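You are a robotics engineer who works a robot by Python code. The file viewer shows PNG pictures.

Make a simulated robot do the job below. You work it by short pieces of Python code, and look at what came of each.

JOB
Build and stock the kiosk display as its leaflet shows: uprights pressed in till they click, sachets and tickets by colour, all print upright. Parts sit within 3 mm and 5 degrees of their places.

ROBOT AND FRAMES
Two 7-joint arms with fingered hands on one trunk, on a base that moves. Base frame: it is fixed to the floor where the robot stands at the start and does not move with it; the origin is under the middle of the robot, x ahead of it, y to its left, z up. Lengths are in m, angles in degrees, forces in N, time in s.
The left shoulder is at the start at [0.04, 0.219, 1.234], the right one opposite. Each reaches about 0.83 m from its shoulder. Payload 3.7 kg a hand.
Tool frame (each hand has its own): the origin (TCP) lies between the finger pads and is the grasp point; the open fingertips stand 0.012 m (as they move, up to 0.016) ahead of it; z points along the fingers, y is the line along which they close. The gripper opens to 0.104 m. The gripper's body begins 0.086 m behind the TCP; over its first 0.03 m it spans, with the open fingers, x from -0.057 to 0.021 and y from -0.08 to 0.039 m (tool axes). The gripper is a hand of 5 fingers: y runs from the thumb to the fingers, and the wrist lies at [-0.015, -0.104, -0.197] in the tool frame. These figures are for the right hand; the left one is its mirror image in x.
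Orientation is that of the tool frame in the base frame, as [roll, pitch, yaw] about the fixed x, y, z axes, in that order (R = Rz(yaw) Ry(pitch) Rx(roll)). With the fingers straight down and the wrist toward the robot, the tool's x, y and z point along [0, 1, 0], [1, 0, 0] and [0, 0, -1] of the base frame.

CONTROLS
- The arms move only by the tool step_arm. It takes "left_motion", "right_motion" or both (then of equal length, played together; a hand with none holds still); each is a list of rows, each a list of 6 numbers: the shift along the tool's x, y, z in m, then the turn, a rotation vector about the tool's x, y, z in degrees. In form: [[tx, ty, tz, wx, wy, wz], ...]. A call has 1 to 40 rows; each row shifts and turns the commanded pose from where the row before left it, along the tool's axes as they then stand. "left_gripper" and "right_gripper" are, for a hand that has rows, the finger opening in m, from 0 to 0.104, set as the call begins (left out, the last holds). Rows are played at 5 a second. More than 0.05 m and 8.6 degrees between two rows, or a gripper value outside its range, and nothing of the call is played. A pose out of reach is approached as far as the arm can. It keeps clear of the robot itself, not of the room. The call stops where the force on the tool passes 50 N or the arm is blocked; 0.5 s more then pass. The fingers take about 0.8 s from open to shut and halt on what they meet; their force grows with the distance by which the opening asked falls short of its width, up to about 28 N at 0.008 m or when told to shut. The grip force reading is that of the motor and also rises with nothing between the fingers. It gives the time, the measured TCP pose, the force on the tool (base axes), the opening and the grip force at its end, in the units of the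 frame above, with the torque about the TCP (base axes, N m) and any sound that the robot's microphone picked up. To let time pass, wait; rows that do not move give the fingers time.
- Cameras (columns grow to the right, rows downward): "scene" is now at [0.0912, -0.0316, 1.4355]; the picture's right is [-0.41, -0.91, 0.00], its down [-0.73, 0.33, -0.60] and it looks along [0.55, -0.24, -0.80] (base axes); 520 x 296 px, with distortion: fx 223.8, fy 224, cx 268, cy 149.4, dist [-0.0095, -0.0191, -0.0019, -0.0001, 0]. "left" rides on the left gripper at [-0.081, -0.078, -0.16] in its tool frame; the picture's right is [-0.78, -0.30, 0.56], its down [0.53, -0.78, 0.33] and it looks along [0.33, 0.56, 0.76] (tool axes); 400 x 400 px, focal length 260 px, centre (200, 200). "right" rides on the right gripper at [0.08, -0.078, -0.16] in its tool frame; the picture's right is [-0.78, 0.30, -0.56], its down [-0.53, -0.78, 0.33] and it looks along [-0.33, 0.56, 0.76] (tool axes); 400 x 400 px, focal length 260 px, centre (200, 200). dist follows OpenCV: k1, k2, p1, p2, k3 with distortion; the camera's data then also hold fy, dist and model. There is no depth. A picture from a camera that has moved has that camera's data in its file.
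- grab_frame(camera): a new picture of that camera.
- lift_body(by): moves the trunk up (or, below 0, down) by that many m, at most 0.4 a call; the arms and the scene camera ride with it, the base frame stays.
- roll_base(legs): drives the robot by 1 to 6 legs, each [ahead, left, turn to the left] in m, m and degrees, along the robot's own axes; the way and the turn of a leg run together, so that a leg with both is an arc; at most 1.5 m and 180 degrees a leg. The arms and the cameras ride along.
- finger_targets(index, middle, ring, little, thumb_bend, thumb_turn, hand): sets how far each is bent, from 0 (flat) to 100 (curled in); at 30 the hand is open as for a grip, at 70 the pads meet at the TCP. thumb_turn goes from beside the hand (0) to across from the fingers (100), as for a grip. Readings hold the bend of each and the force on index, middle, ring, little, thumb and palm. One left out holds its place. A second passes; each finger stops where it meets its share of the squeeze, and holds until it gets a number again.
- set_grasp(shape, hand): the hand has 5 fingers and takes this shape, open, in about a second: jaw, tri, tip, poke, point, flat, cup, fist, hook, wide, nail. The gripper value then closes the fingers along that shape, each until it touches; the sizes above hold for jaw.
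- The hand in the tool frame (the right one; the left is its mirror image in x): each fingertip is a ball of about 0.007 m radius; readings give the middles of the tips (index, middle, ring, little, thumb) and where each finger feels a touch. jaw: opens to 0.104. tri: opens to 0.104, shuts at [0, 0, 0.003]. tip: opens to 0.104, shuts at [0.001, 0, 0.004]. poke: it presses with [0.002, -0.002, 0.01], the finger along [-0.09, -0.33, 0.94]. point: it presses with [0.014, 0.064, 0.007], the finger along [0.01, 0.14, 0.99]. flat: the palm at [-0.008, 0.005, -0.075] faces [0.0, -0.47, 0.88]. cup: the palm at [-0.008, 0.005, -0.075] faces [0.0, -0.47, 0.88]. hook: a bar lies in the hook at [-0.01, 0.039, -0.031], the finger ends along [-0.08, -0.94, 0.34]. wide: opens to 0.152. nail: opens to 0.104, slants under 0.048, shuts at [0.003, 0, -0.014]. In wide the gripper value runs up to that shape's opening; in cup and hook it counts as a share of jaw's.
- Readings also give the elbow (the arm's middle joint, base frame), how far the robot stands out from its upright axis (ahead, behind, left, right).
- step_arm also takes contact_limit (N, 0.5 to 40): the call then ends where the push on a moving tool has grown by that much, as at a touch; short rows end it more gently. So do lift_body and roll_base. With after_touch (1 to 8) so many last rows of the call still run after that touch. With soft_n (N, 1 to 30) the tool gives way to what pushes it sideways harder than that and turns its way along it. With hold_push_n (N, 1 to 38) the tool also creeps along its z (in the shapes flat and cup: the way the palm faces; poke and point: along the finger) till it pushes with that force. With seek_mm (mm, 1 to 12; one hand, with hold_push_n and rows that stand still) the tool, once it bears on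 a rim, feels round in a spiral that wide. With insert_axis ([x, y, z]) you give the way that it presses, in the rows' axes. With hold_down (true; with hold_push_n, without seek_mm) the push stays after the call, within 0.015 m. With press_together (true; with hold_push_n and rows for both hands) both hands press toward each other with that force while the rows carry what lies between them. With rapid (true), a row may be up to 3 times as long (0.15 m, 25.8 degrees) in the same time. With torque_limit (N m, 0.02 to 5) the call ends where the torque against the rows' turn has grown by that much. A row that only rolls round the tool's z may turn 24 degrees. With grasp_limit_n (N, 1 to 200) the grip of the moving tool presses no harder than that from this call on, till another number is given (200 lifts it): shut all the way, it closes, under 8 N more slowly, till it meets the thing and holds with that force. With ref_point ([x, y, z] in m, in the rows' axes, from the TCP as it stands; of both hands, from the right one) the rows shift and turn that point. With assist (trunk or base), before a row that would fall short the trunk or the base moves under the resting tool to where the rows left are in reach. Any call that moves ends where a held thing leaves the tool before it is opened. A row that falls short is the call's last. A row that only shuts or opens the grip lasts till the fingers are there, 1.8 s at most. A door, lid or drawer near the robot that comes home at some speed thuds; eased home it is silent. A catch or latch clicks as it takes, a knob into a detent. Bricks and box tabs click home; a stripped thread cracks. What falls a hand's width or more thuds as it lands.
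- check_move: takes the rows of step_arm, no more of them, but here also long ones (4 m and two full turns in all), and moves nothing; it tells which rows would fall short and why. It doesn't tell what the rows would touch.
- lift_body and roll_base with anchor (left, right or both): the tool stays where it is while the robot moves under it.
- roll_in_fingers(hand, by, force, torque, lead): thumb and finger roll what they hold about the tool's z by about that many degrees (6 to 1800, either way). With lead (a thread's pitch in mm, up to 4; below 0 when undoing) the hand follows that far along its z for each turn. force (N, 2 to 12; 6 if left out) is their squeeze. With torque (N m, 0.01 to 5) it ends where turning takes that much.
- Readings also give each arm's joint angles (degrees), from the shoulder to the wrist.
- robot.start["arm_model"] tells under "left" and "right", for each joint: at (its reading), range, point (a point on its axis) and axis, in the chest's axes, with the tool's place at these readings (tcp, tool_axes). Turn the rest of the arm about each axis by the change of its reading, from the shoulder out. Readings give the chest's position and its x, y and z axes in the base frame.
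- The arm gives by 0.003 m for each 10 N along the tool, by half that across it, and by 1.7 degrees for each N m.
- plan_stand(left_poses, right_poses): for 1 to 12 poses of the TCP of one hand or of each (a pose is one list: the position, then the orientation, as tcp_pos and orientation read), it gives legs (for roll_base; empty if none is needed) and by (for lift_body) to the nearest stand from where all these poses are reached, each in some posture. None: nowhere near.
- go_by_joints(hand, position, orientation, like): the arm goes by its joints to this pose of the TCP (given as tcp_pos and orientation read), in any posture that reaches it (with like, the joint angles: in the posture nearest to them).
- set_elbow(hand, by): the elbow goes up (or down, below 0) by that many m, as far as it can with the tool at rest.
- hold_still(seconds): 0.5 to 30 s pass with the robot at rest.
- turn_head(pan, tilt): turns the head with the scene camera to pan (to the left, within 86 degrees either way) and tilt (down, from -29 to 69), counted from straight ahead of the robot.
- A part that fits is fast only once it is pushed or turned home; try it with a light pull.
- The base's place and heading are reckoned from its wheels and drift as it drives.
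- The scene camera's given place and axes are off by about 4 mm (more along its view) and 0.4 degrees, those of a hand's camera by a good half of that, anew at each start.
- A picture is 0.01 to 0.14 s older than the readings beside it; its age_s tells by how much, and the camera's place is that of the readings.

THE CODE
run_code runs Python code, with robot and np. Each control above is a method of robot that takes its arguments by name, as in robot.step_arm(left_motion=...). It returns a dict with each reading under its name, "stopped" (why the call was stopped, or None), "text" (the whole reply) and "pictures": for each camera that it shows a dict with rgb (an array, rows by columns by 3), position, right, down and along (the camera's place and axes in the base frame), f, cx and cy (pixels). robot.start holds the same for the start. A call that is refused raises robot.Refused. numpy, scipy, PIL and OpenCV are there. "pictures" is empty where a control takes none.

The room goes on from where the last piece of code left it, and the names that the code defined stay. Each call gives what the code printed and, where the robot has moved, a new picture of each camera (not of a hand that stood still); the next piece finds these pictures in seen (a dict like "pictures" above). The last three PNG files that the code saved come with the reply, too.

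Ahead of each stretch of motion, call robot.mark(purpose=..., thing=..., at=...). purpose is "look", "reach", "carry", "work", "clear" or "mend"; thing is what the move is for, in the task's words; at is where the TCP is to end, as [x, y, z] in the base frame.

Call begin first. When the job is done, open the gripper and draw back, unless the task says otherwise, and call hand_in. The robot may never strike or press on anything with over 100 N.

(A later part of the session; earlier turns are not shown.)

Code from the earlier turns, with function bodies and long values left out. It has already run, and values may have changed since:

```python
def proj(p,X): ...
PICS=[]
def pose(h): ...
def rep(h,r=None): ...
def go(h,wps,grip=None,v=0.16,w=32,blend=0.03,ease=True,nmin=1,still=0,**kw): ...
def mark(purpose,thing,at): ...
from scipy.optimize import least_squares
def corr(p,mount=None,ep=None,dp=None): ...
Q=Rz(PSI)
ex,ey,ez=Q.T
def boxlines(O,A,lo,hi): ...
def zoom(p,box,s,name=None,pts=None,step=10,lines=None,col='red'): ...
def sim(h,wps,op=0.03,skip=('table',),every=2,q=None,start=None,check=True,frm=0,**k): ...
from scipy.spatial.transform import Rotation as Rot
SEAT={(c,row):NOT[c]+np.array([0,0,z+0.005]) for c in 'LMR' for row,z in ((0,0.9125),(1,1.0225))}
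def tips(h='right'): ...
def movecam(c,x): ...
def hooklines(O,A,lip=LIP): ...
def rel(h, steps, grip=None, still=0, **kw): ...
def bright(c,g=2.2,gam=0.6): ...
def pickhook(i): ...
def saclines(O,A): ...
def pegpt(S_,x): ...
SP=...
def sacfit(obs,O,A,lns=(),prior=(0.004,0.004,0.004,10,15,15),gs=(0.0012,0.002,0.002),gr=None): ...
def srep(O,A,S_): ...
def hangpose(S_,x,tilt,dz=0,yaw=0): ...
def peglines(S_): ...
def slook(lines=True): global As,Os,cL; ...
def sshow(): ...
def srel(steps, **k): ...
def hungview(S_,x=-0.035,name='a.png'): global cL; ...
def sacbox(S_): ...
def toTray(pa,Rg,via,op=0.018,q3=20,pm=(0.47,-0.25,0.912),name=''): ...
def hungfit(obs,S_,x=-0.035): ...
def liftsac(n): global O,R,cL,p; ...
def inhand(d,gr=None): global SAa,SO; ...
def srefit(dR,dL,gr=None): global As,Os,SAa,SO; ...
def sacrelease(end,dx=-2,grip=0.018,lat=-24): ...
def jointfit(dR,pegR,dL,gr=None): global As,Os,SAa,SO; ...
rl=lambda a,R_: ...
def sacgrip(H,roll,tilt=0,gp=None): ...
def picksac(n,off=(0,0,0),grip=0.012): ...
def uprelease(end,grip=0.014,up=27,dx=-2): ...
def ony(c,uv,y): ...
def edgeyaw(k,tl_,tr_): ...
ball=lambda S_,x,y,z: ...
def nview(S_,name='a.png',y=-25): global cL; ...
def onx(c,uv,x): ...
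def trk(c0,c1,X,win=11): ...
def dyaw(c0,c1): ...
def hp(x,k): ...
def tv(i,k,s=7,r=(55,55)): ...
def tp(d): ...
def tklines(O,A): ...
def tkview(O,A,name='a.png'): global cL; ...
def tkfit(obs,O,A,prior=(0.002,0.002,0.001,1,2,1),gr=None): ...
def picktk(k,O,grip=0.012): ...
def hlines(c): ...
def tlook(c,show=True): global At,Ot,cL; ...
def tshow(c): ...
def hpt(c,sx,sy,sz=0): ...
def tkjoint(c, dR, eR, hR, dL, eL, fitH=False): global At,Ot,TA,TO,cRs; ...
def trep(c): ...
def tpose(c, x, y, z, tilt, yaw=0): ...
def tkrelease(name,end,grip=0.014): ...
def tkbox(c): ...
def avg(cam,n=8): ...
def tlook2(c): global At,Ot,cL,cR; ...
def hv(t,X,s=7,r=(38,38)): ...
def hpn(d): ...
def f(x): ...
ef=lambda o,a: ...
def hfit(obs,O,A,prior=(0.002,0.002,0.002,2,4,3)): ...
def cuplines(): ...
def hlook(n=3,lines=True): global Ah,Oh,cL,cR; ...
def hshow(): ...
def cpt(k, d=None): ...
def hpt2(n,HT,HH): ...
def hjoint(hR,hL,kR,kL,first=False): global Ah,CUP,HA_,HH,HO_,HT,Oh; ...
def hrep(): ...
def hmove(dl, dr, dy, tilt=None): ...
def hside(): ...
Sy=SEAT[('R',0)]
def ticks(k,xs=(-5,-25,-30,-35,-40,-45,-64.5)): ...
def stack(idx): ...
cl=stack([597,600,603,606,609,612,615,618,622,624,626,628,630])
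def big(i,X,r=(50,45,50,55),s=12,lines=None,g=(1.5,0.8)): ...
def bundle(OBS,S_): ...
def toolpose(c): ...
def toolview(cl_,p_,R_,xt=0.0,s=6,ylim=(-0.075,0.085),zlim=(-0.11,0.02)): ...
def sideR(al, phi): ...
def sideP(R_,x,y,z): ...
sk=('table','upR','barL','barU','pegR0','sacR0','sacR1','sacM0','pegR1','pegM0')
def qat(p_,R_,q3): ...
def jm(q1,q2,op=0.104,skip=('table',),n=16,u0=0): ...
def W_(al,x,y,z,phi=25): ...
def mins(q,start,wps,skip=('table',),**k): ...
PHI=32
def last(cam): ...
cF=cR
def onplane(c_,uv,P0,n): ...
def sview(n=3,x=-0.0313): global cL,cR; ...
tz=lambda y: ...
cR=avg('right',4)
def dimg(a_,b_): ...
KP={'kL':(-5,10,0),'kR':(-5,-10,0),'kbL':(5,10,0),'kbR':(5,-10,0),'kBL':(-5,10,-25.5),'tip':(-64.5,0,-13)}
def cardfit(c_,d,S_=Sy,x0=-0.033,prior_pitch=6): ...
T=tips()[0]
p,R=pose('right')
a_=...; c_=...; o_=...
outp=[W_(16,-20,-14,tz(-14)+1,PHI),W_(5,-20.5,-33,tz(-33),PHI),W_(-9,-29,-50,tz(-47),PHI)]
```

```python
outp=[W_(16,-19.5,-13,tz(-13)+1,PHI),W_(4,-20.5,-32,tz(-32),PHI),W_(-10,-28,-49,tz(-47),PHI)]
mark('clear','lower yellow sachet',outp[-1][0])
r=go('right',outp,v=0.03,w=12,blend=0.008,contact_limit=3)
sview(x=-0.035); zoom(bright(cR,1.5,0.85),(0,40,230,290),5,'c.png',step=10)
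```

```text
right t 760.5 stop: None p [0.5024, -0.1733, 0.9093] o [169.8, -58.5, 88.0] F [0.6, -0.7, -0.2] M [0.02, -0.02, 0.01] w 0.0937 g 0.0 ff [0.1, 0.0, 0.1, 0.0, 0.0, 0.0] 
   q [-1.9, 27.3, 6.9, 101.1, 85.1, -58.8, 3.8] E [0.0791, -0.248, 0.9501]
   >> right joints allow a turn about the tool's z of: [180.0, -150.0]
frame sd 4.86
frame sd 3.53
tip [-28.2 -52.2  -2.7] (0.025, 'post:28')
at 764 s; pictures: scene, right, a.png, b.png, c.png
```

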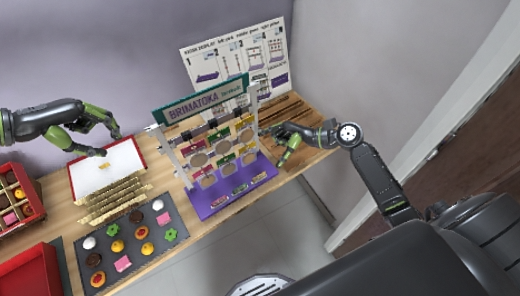

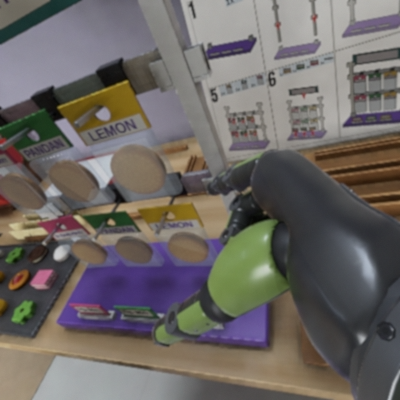

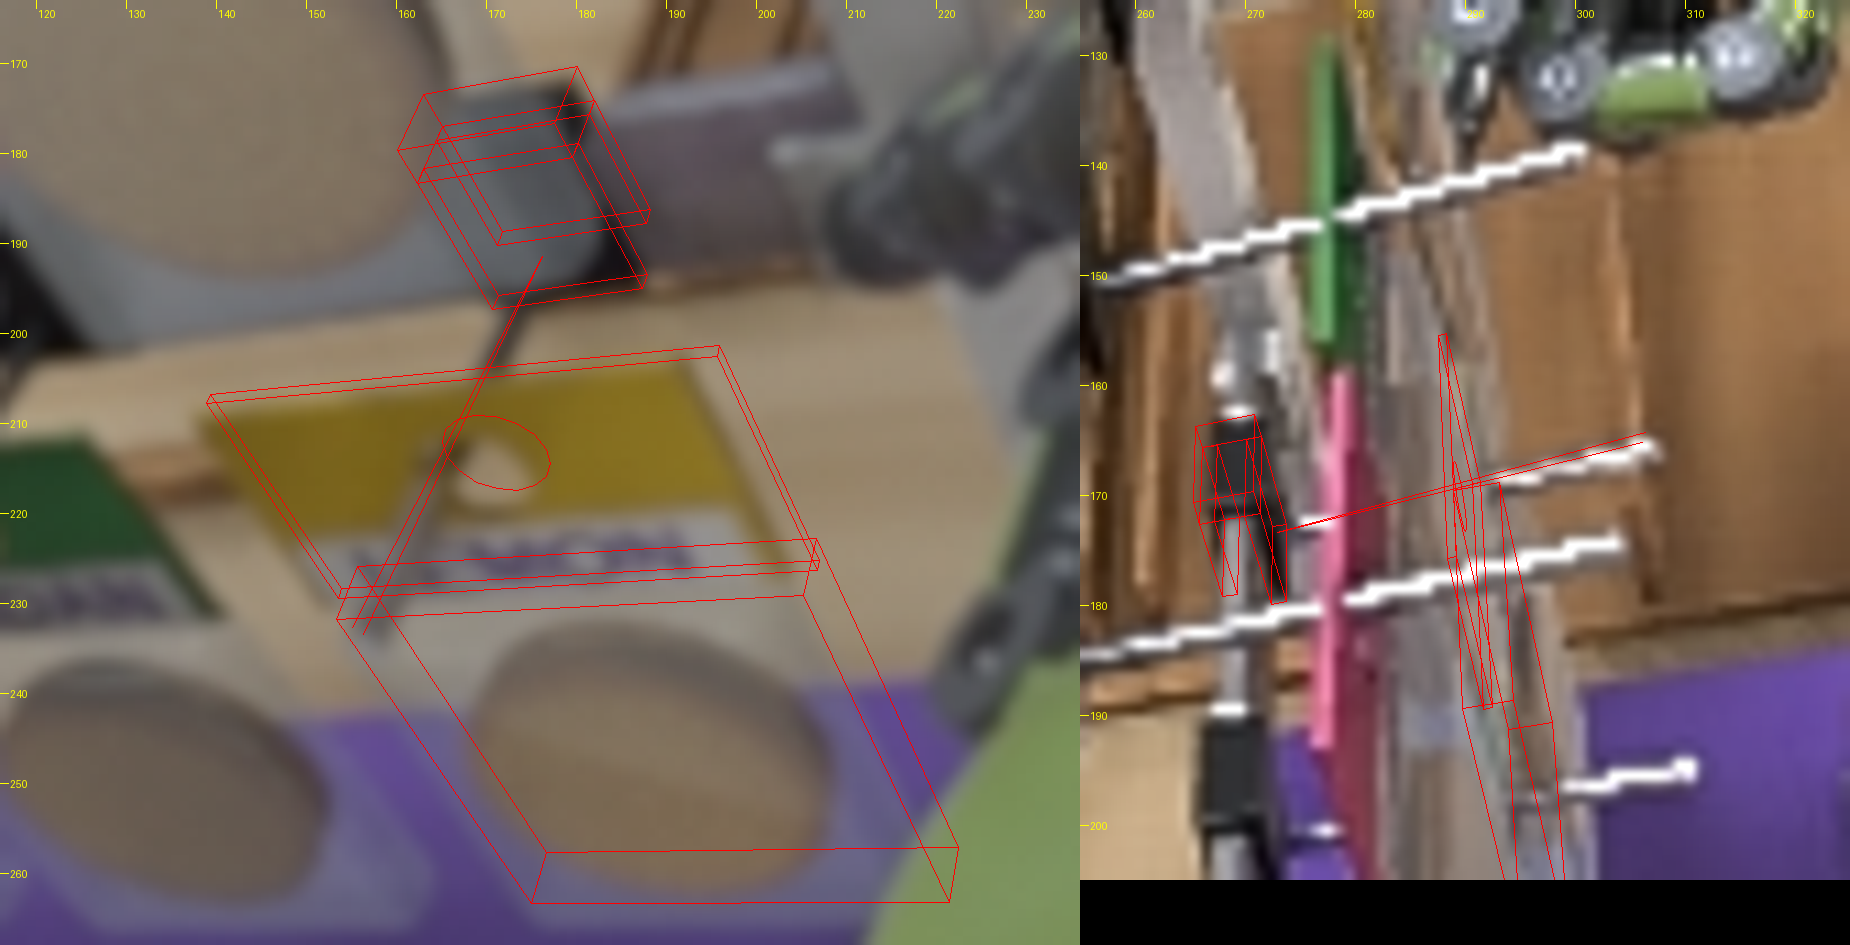

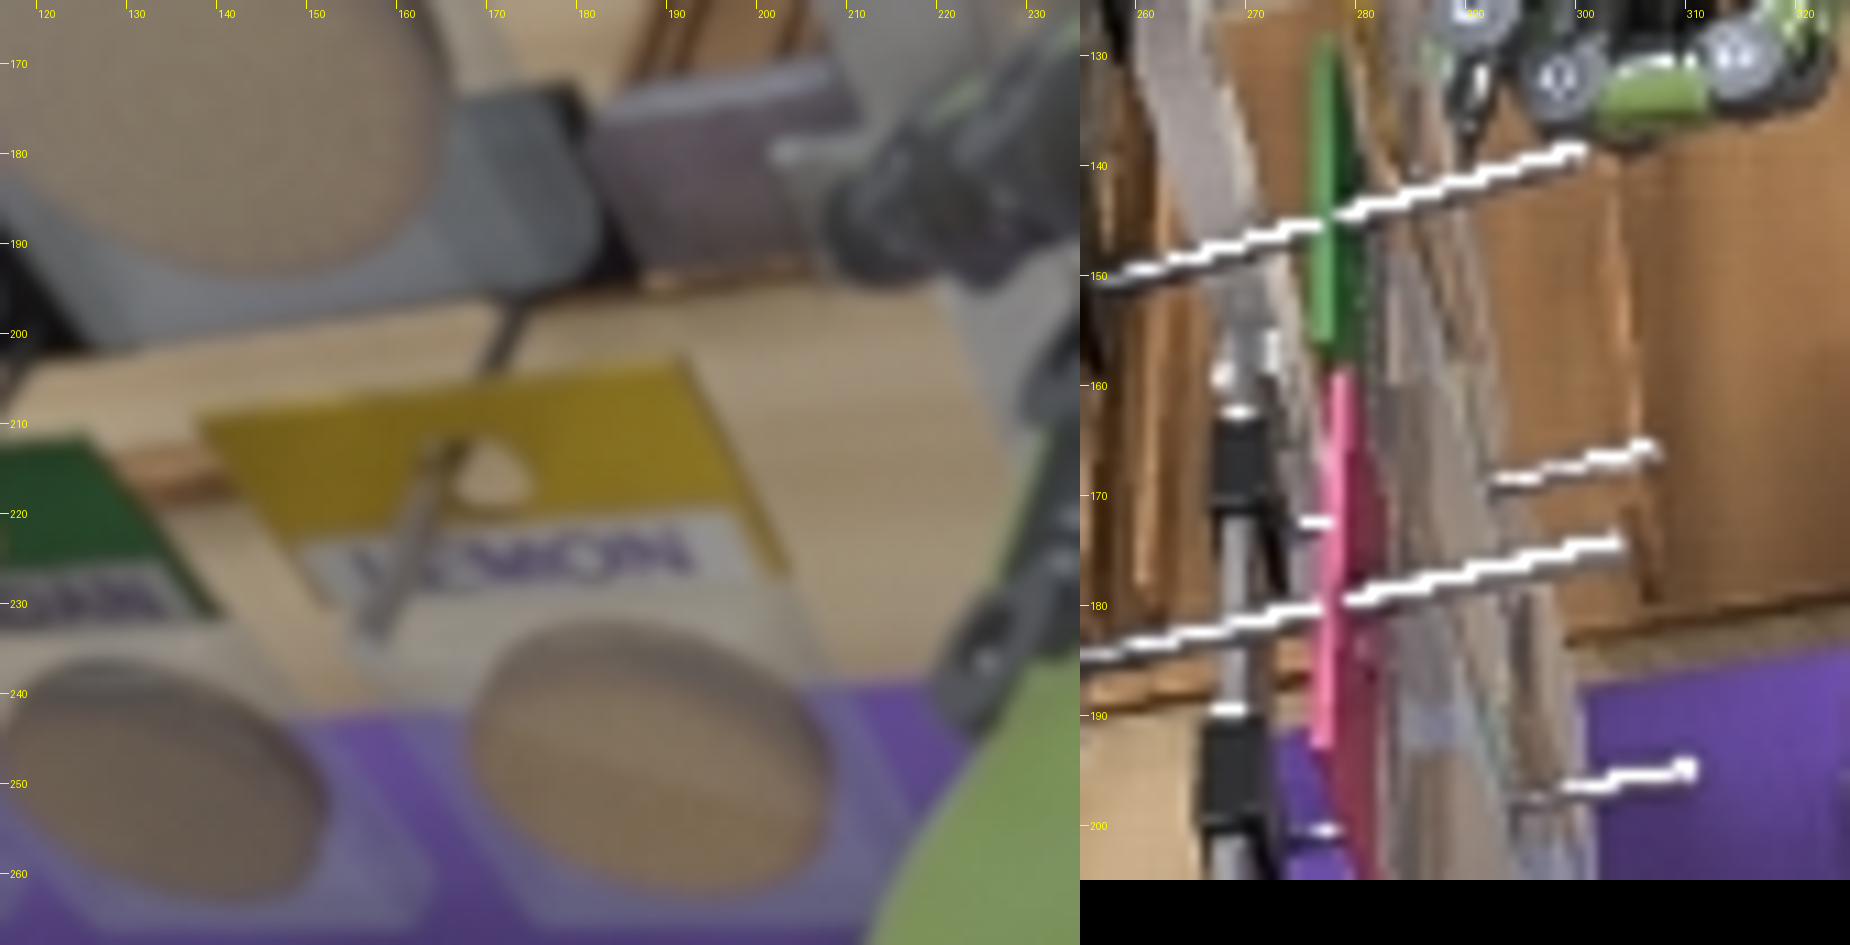

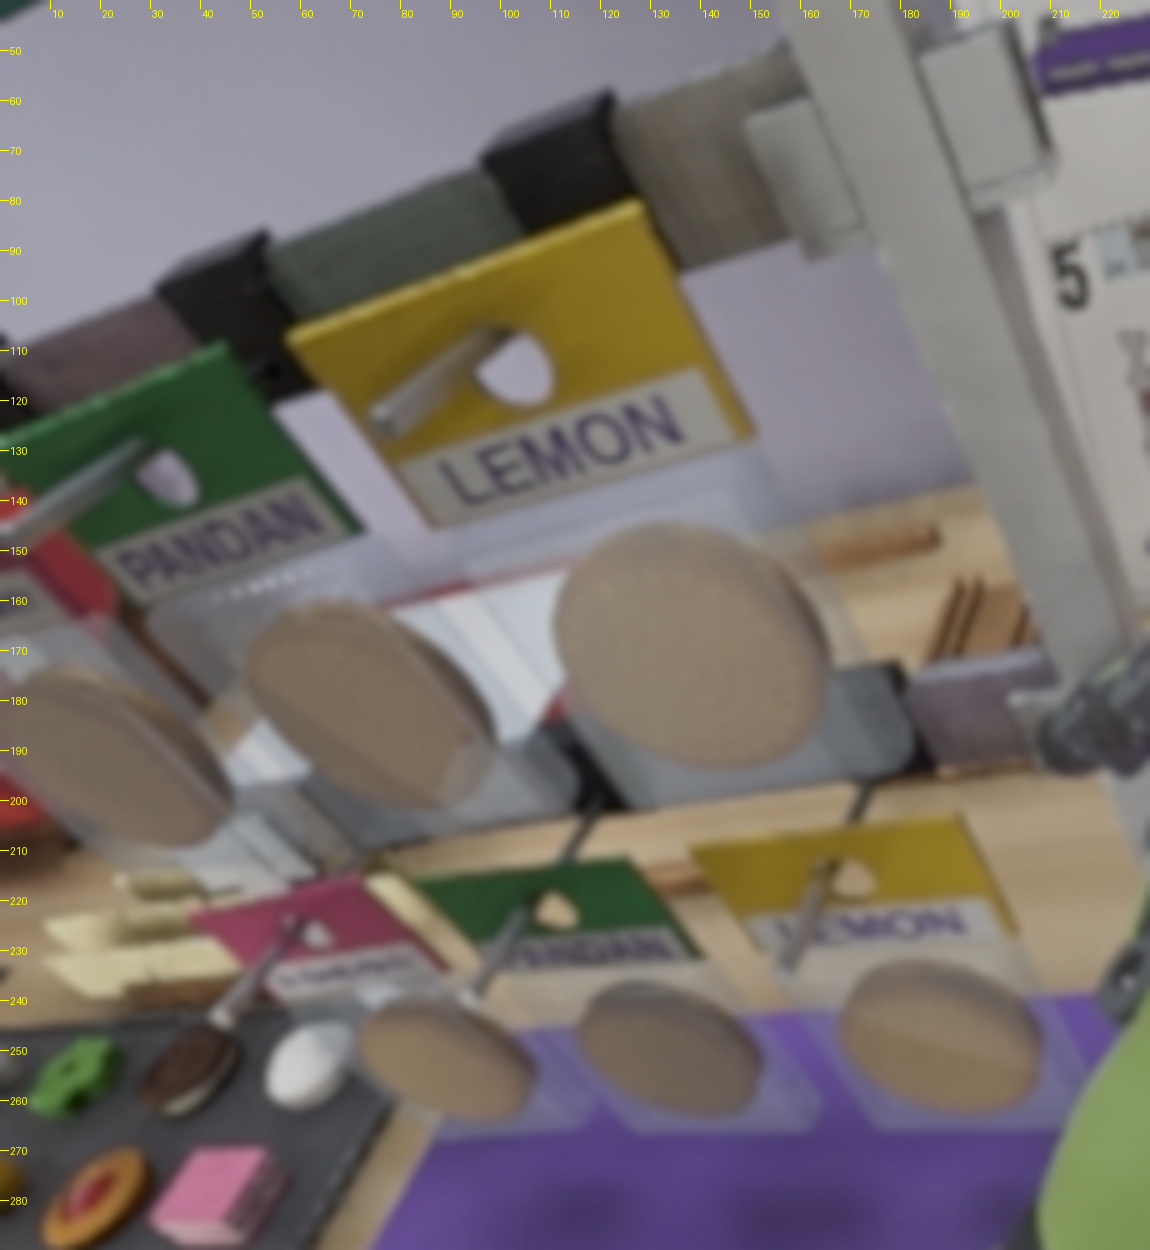

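```python
cNow=cR
o_,a_,c_=cardfit(cR,dict(TL=(137.5,208.8),TR=(192.3,202.5),BL=(152.2,230.8),BR=(203.8,227),lTL=(149.3,223.3),lTR=(197,219.8),H=(169.7,215.3),tip=(157.5,233.5),kbR=(180,172.5)),prior_pitch=3)
ii=[c['id'] for c in PICS if c['cam']=='right' and c['t']>700]; print([(i,PICS[i]['t']) for i in ii])
i745=[i for i in ii if abs(PICS[i]['t']-741.3)<0.1][-1]; i722=[i for i in ii if abs(PICS[i]['t']-722.2)<0.1][-1]
zoom(bright(corr(PICS[i722]),1.5,0.85),(0,0,190,160),7,'a.png',step=10)
zoom(bright(cNow,1.5,0.85),(0,50,160,165),9,'b.png',step=10)
cL=avg('left',10); zoom(cL,(245,95,320,265),8,'c.png',step=5)
```

```text
[ 0.6  0.3  0.1  0.6  0.4  0.5  0.4  0.5 -1.  -0.9  0.3 -2.4 -2.1 -0.1 -0.7  1.1  0.8 -1.6]
hole [-34.6   0.9 -20.2] rpy [ 0.8  0.8 -0.1] cam offset at card [-1.7 -1.4  2.9] finger tip [-29.9 -53.6   0.1]
[(679, 704.2), (681, 704.2), (682, 707.1), (684, 707.1), (686, 722.2), (689, 732.0), (692, 741.3), (695, 750.0), (697, 760.5)]
frame sd 6.18
at 770 s; pictures: a.png, b.png, c.png
```

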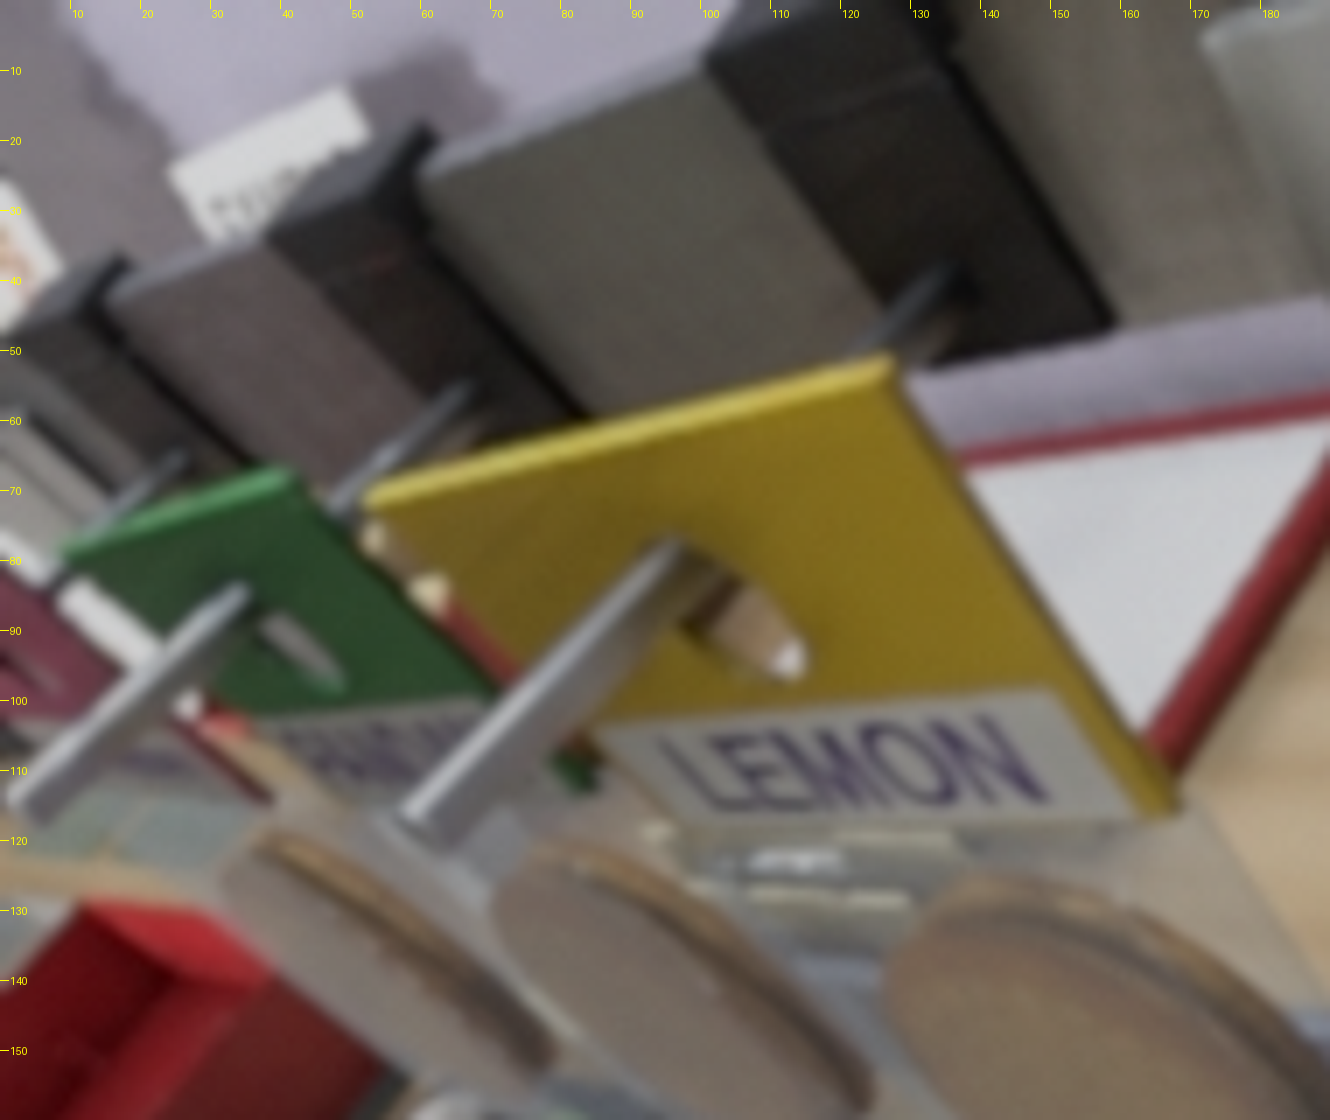

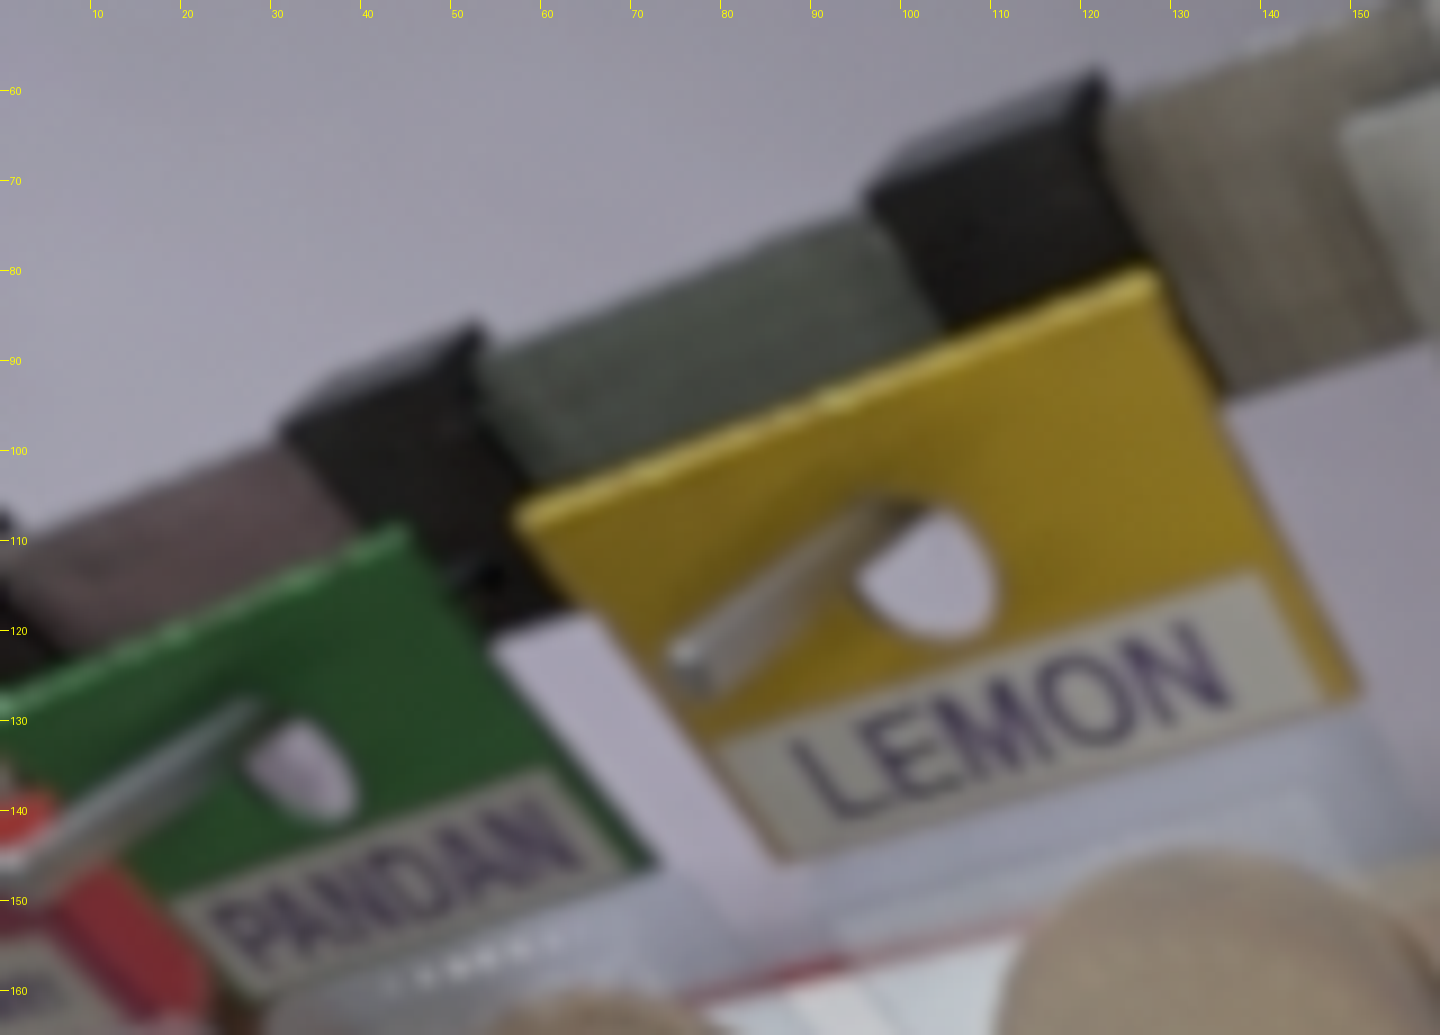

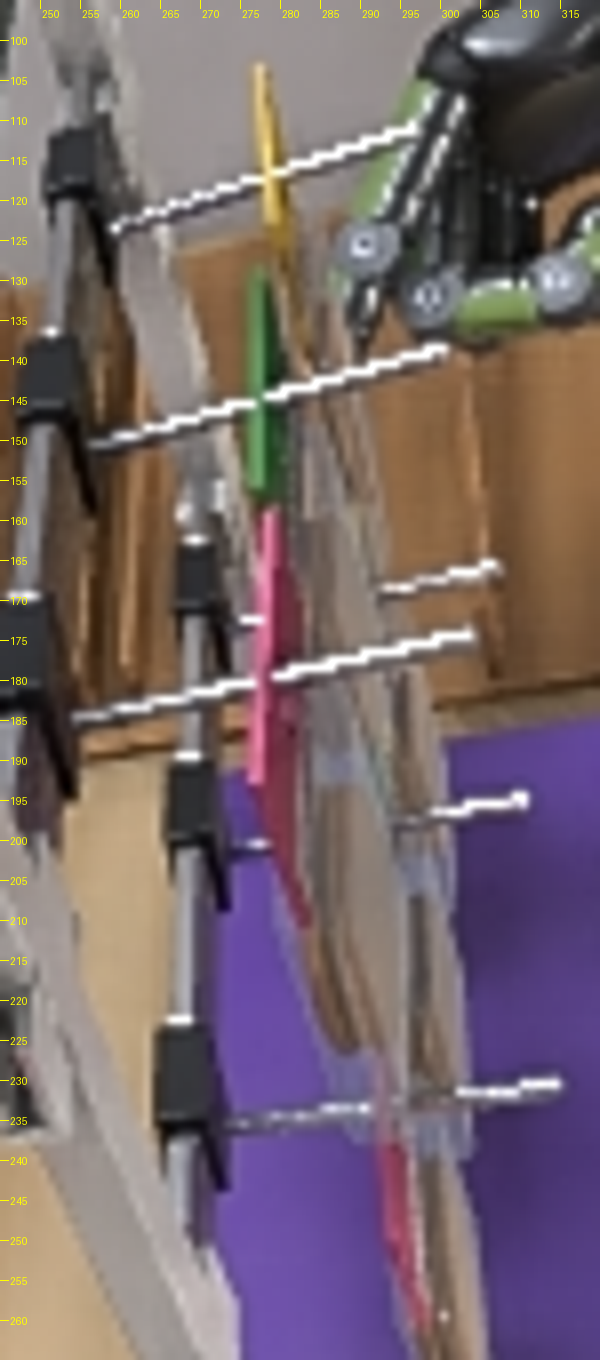

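```python
KP['root']=(-5,0,-18.5)
def multifit(views,S_,x0=-0.035):
    O0=pegpt(S_,x0)-[0,0,0.004]
    def pts(x):
        o=O0+Q@x[:3]; a=Q@Rot.from_rotvec(x[3:6]).as_matrix(); P={n:o+a@np.array(v) for n,v in SP.items()}
        P.update({n:S_+Q@np.array(v)/1e3 for n,v in KP.items()}); return P,o,a
    def f(x):
        P,o,a=pts(x); v=(o-pegpt(S_,(o-S_)@ex))@Q; r=[]
        for j,(c_,d) in enumerate(views):
            c=movecam(c_,x[6+6*j:12+6*j]); r+=[(proj(c,P[n])-uv)/(0.5*max(1,0.2/np.linalg.norm(o-c['position']))) for n,uv in d.items()]
        return np.concatenate(r+[(x[6:].reshape(-1,6)/np.array([.002]*3+[.005]*3)).ravel(),[(np.hypot(v[1],v[2])-0.0045)/0.0007,v[1]/0.003,x[4]/np.radians(3),x[3]/np.radians(4)]])
    so=least_squares(f,np.zeros(6+6*len(views)),loss='soft_l1',x_scale=0.001); P,o,a=pts(so.x); n=2*sum(len(d) for _,d in views)
    sd=np.sqrt(np.diag(np.linalg.inv(so.jac.T@so.jac)))
    print('hole',((o-S_)@Q*1e3).round(1),'rpy',Rot.from_matrix(Q.T@a).as_euler('xyz',degrees=True).round(1),'sd',(sd[:3]*1e3).round(1),np.degrees(sd[3:6]).round(1),'rms %.1f'%np.sqrt(np.mean(so.fun[:n]**2)))
c722=corr(PICS[i722])
multifit([(c722,dict(TL=(52.1,70.7),TR=(127.6,52.6),BR=(167.5,116.6),lTR=(150,98),lBR=(163.9,116.9),lTL=(84,104),H=(105,87.4),tip=(60.7,118.6),kL=(100.4,8.9),root=(135.7,40.3))),
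 (cNow,dict(TL=(57,107.8),TR=(128.3,80.6),BL=(86.7,146.4),BR=(151.3,127.6),lTL=(79.2,132.4),lTR=(139.4,113.1),lBR=(147.6,128.1),H=(102.2,113.1),tip=(77,124.7),kL=(95.6,71.3),kR=(118.3,62.2),kbR=(122.2,57.2))),
 (cL,dict(TR=(277.4,102.9),TL=(279.6,125.6),tip=(297.5,110.9),root=(259,123.6)))],SEAT[('R',1)])
multifit([(c722,dict(TL=(8.6,78.3),TR=(41.4,67.7),tip=(2.9,115.4),kL=(37.9,33.9),kR=(53.6,27.1),kbR=(60.7,17.9),BR=(85,112.6))),
 (cNow,dict(TR=(45,108.9),BR=(73.3,146.4),lTR=(60.6,135.2),lTL=(18.9,150.6),H=(31.4,134.7),kL=(30.6,97.6),kbR=(53.1,85.3))),
 (cL,dict(TR=(277.2,128.5),TL=(277,156.3),tip=(300.6,138.5),root=(256.3,150.8)))],SEAT[('M',1)])
multifit([(cF,dict(TL=(43.8,115.8),TR=(85,100.5),BL=(59,140.8),BR=(98,127),tip=(55,122.5))),
 (cL,dict(TR=(278.6,158.4),TL=(276.9,192.9),tip=(304.1,174.4),root=(254.3,184.9),BL=(283,211.3)))],SEAT[('L',1)])
zoom(bright(cNow,1.5,0.85),(25,190,165,275),11,'a.png',step=5)
zoom(bright(cF,1.3,0.9),(30,70,200,245),7,'b.png',step=10)
```

```text
hole [-36.9   1.3 -19.3] rpy [-0.1  1.4  2.9] sd [0.5 0.6 0.3] [0.4 0.9 0.5] rms 1.6
hole [-35.    2.8 -19.4] rpy [-2.8  1.1 -0.6] sd [0.5 0.6 0.3] [0.4 1.4 0.5] rms 1.3
hole [-35.9   0.2 -18.5] rpy [ 0.5 -0.  -2.5] sd [0.6 0.7 0.7] [0.6 1.4 0.9] rms 1.2
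at 770 s; pictures: a.png, b.png
```

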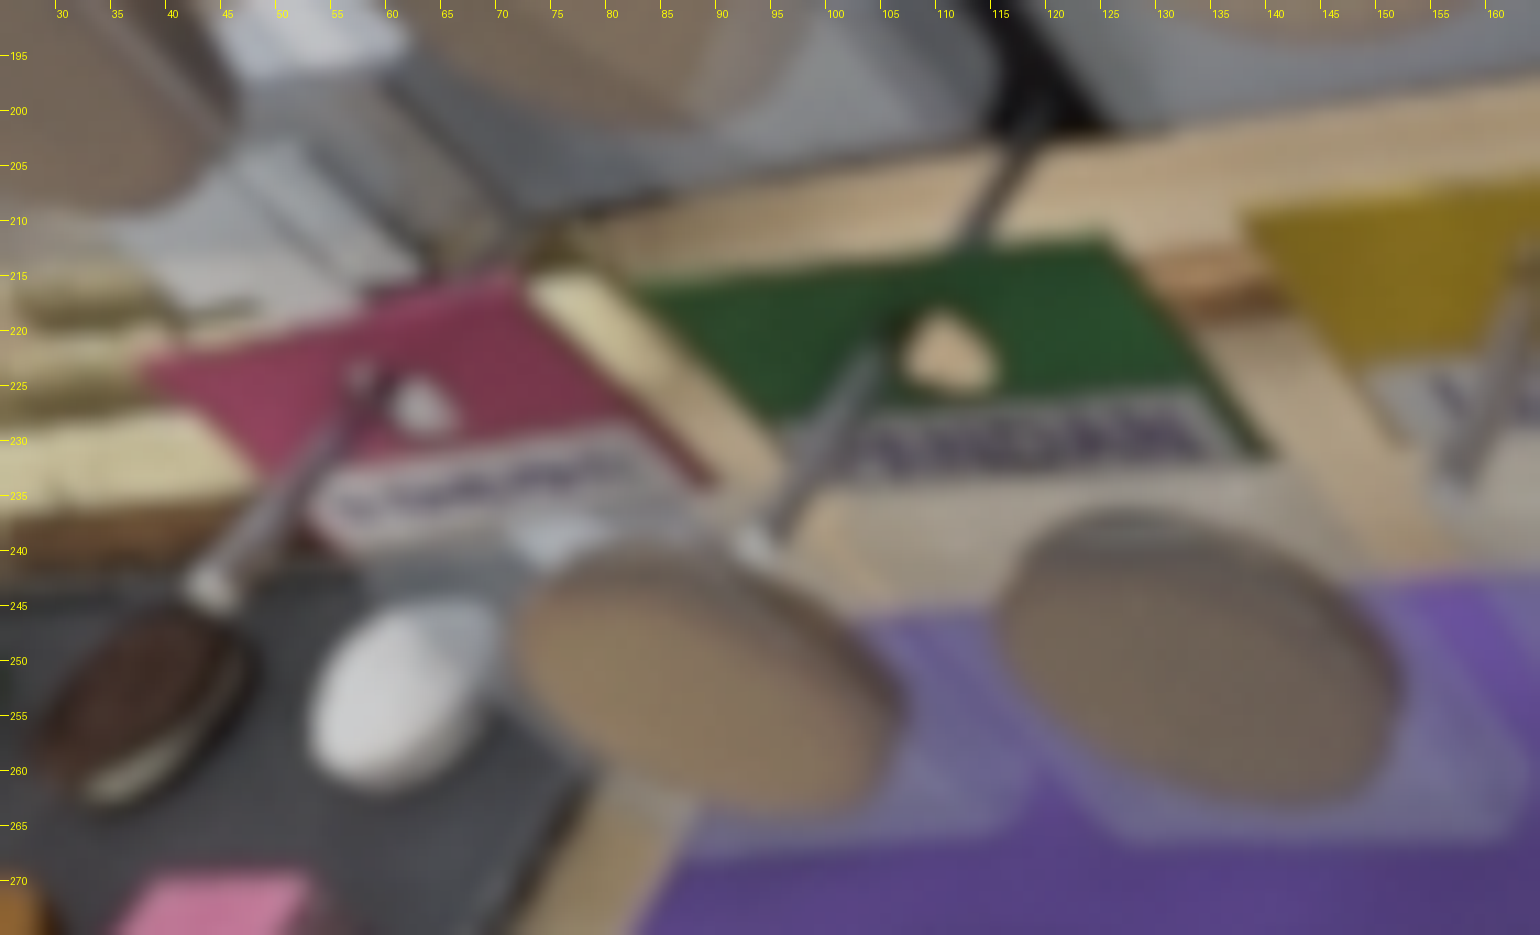

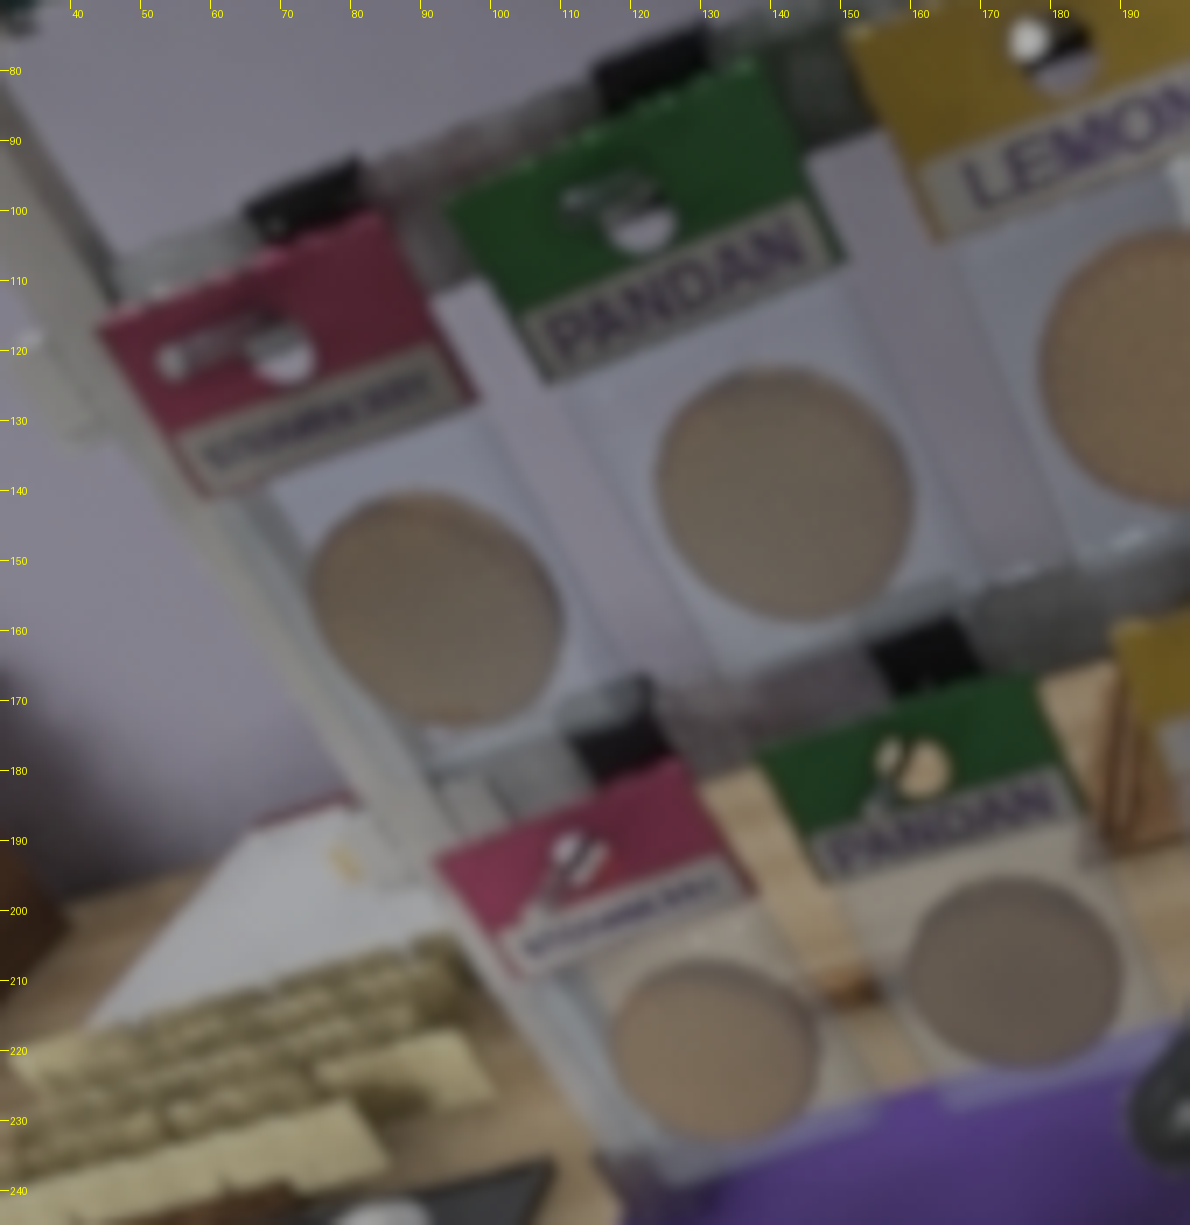

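```python
multifit([(cNow,dict(TL=(37.3,222.5),TR=(72.3,214.4),BR=(90.9,234.4),lTR=(82.3,228.6),BL=(55.9,240.5),H=(61.4,226.2),tip=(44.3,243.6))),
 (cF,dict(TL=(91.4,192.6),TR=(127.1,178.3),BR=(138.6,197.9),BL=(103.6,210.4),H=(112.9,192.9),kbR=(122,166.3))),
 (cl,dict(TR=(272.5,149.8),TL=(273,183.5),tip=(301.8,161.5),root=(250,173.8),BL=(280.5,202.2)))],SEAT[('L',0)])
multifit([(cNow,dict(TL=(81.8,215.9),TR=(126.1,211.1),BR=(141.5,231.6),lTR=(133.2,224.7),H=(109.1,221.4),tip=(93.8,239.5))),
 (cF,dict(TL=(137.1,176.9),TR=(177.9,166),BL=(148.3,196.9),H=(160.3,179.3))),
 (cl,dict(tip=(298.2,126.2),root=(253.2,140),BL=(279.5,161)))],SEAT[('M',0)])
L=[]
for k,S_ in SEAT.items(): L+=boxlines(S_,Q,(-0.005,-0.01,-0.005),(0.005,0.01,0))+peglines(S_)
L+=cuplines()
zoom(bright(cF,1.3,0.9),(0,0,260,215),6,'a.png',step=20,lines=L)
cL2=avg('left',6); zoom(cL2,(205,40,325,260),6,'b.png',step=10,lines=L)
```

```text
hole [-34.1   2.8 -19. ] rpy [-3.   1.5  1.3] sd [0.5 0.6 0.5] [0.5 0.9 0.6] rms 1.0
hole [-35.5   0.5 -19. ] rpy [ 0.3 -0.9 -1.1] sd [0.8 0.9 0.7] [0.8 1.3 0.9] rms 0.6
frame sd 4.3
at 775 s; pictures: a.png, b.png
```

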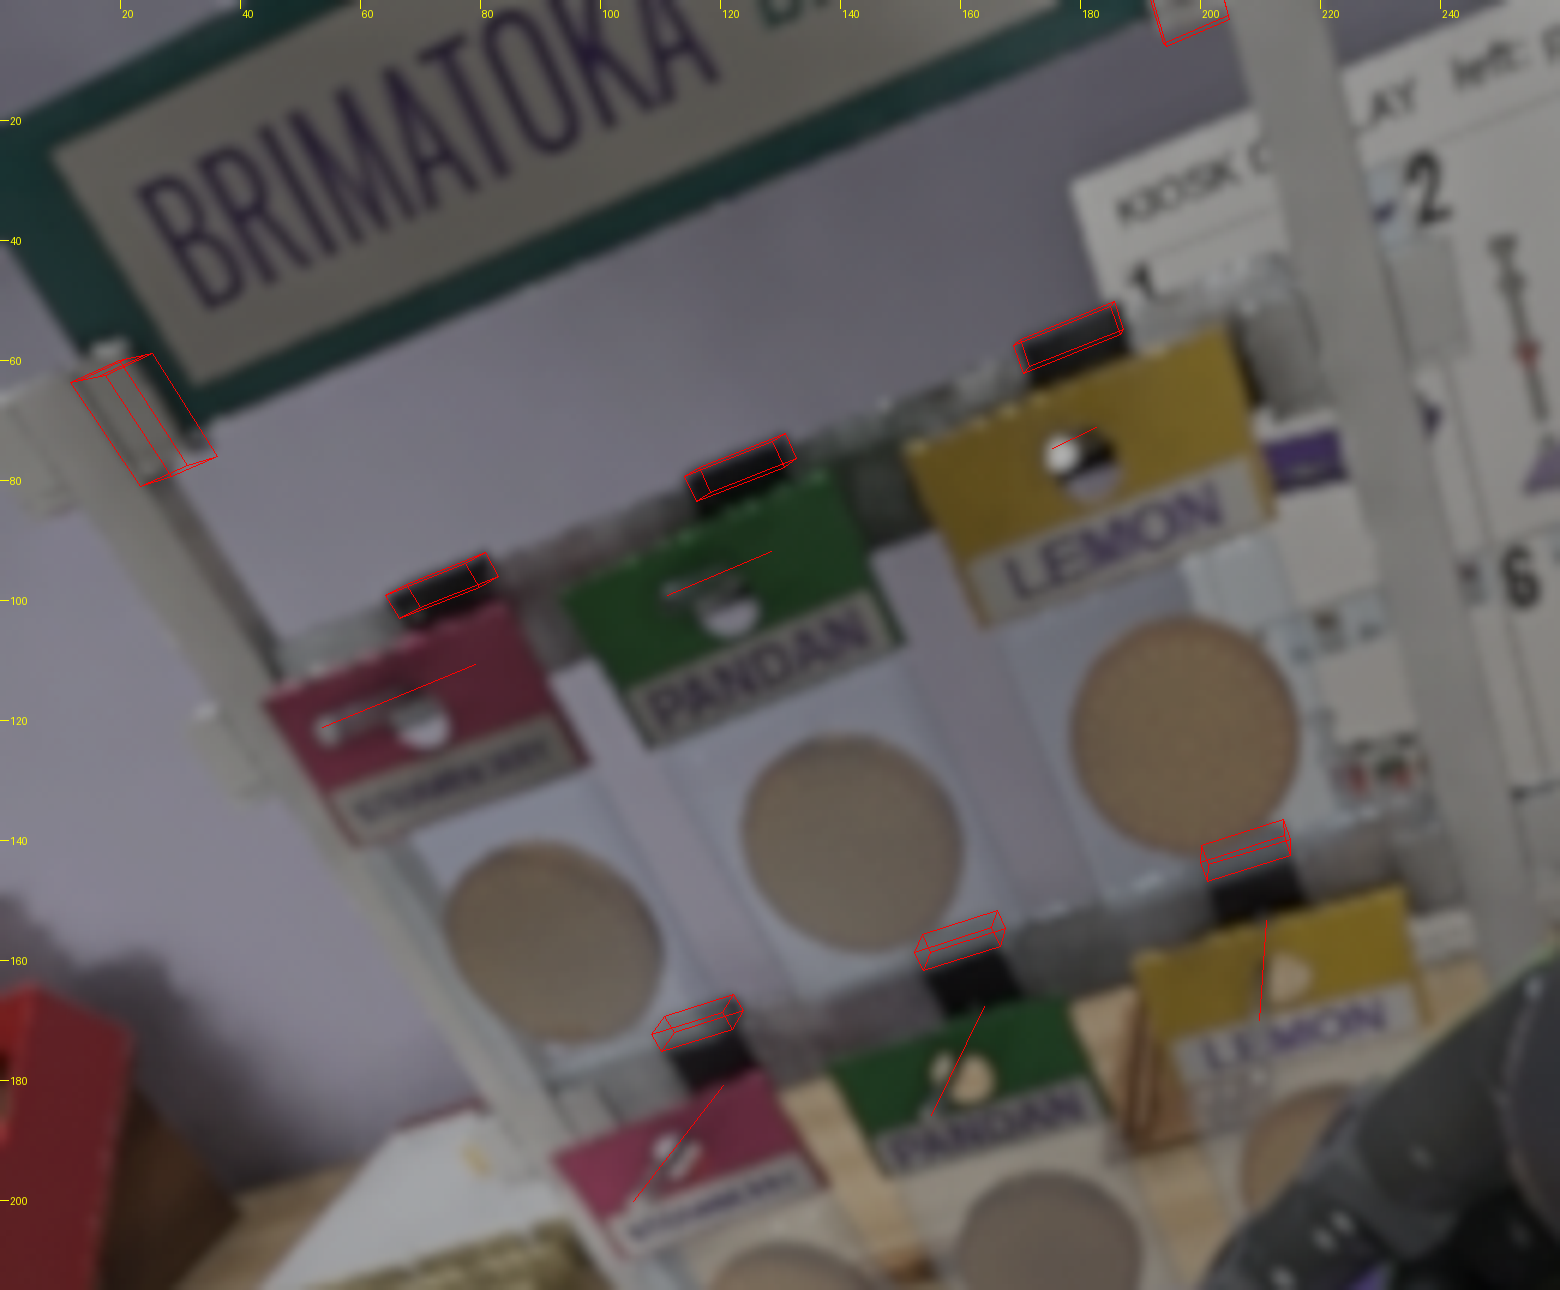

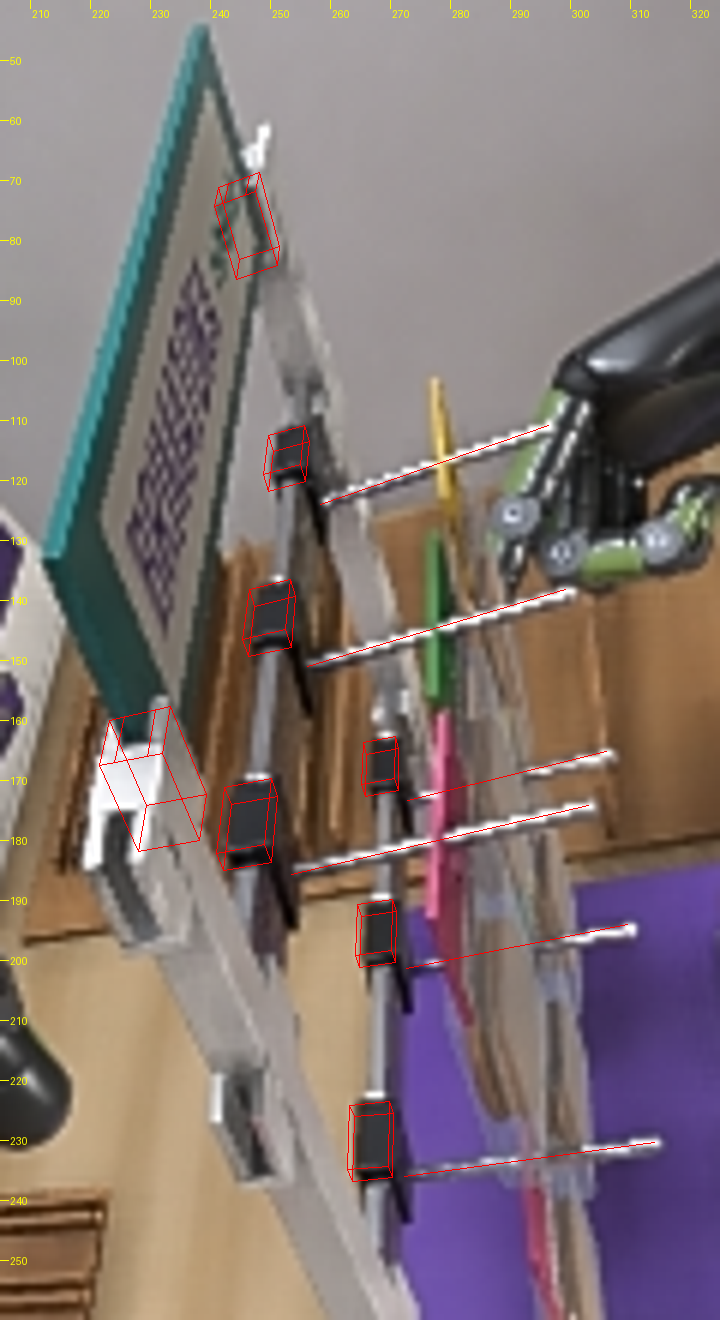

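```python
rep('left'); pl,Rl=pose('left'); print(Rl.round(2))
wl=[(pl+np.array([-0.03,0.035,0.0]),Rl),(pl+np.array([-0.17,0.09,-0.02]),Rl)]
wr=[W_(-18,-47,-56,tz(-50),PHI),W_(-25,-85,-44,tz(-42),PHI),W_(-27,-160,-5,15,PHI)]
sim('left',wl,op=0.104,v=0.1,every=2); sim('right',wr,op=0.104,v=0.085,w=20,blend=0.015,every=2)
```

```text
left t 760.5 stop: None p [0.6037, 0.1554, 1.087] o [163.3, 15.2, 17.4] F [0.5, 1.2, 0.3] M [0.01, 0.02, -0.01] w 0.0241 g 0.0 ff [0.0, 0.1, 0.1, 0.1, 0.0, 0.1] 
   q [104.8, 60.5, -108.1, 104.1, 134.5, -38.1, -30.7] E [0.426, 0.5504, 1.2697]
[[ 0.92  0.36 -0.15]
 [ 0.29 -0.89 -0.35]
 [-0.26  0.28 -0.92]]
13 rows: every row is in reach
   [0.604 0.155 1.087] [ 105   60 -108  104  135  -38  -31] e0.000 E [0.43 0.55 1.27] (0.022, 'upL:0')
   [0.594 0.166 1.087] [ 105   63 -108  106  134  -39  -31] e0.000 E [0.42 0.56 1.27] (0.026, 'upL:0')
   [0.568 0.191 1.086] [ 107   69 -109  112  132  -40  -30] e0.000 E [0.39 0.58 1.26] (0.047, 'upL:0')
   [0.534 0.206 1.081] [ 108   76 -111  120  129  -39  -28] e0.000 E [0.36 0.6  1.25] (0.068, 'upL:3')
   [0.499 0.22  1.076] [ 109   82 -112  127  125  -40  -26] e0.000 E [0.33 0.62 1.24] (0.096, 'upL:3')
   [0.463 0.234 1.071] [ 110   90 -113  134  122  -41  -24] e0.000 E [0.29 0.63 1.23] (0.129, 'upL:3')
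   [0.437 0.244 1.067] [ 110   96 -112  138  121  -43  -24] e0.000 E [0.26 0.64 1.22] (0.156, 'upL:3')
   [0.434 0.245 1.067] [ 110   97 -112  139  120  -43  -24] e0.000 E [0.26 0.64 1.22] (0.159, 'upL:3')
13 rows: every row is in reach
   [ 0.502 -0.173  0.909] [ -2  27   7 100  86 -59   3] e0.000 E [ 0.08 -0.24  0.95] (0.011, 'upR:0')
   [ 0.497 -0.173  0.909] [ -5  26   9 103  85 -57   3] e0.000 E [ 0.07 -0.24  0.95] (0.014, 'sacR0:0')
   [ 0.479 -0.167  0.905] [-12  22  12 109  83 -51   1] e0.000 E [ 0.03 -0.21  0.94] (0.017, 'sacR0:0')
   [ 0.453 -0.153  0.9  ] [-21  17  14 115  82 -45  -3] e0.000 E [-0.01 -0.17  0.94] (0.034, 'sacR0:0')
   [ 0.426 -0.137  0.906] [-27  15  15 120  82 -44  -4] e0.000 E [-0.03 -0.15  0.95] (0.043, 'pegR0:0')
   [ 0.4   -0.122  0.913] [-33  13  16 125  83 -43  -6] e0.000 E [-0.06 -0.14  0.96] (0.065, 'pegR0:0')
   [ 0.381 -0.11   0.918] [-38  11  16 129  84 -42  -8] e0.000 E [-0.08 -0.12  0.97] (0.085, 'pegR0:0')
   [ 0.378 -0.109  0.919] [-38  11  16 129  84 -42  -8] e0.000 E [-0.09 -0.12  0.98] (0.087, 'pegR0:0')
at 778 s; pictures: scene
```

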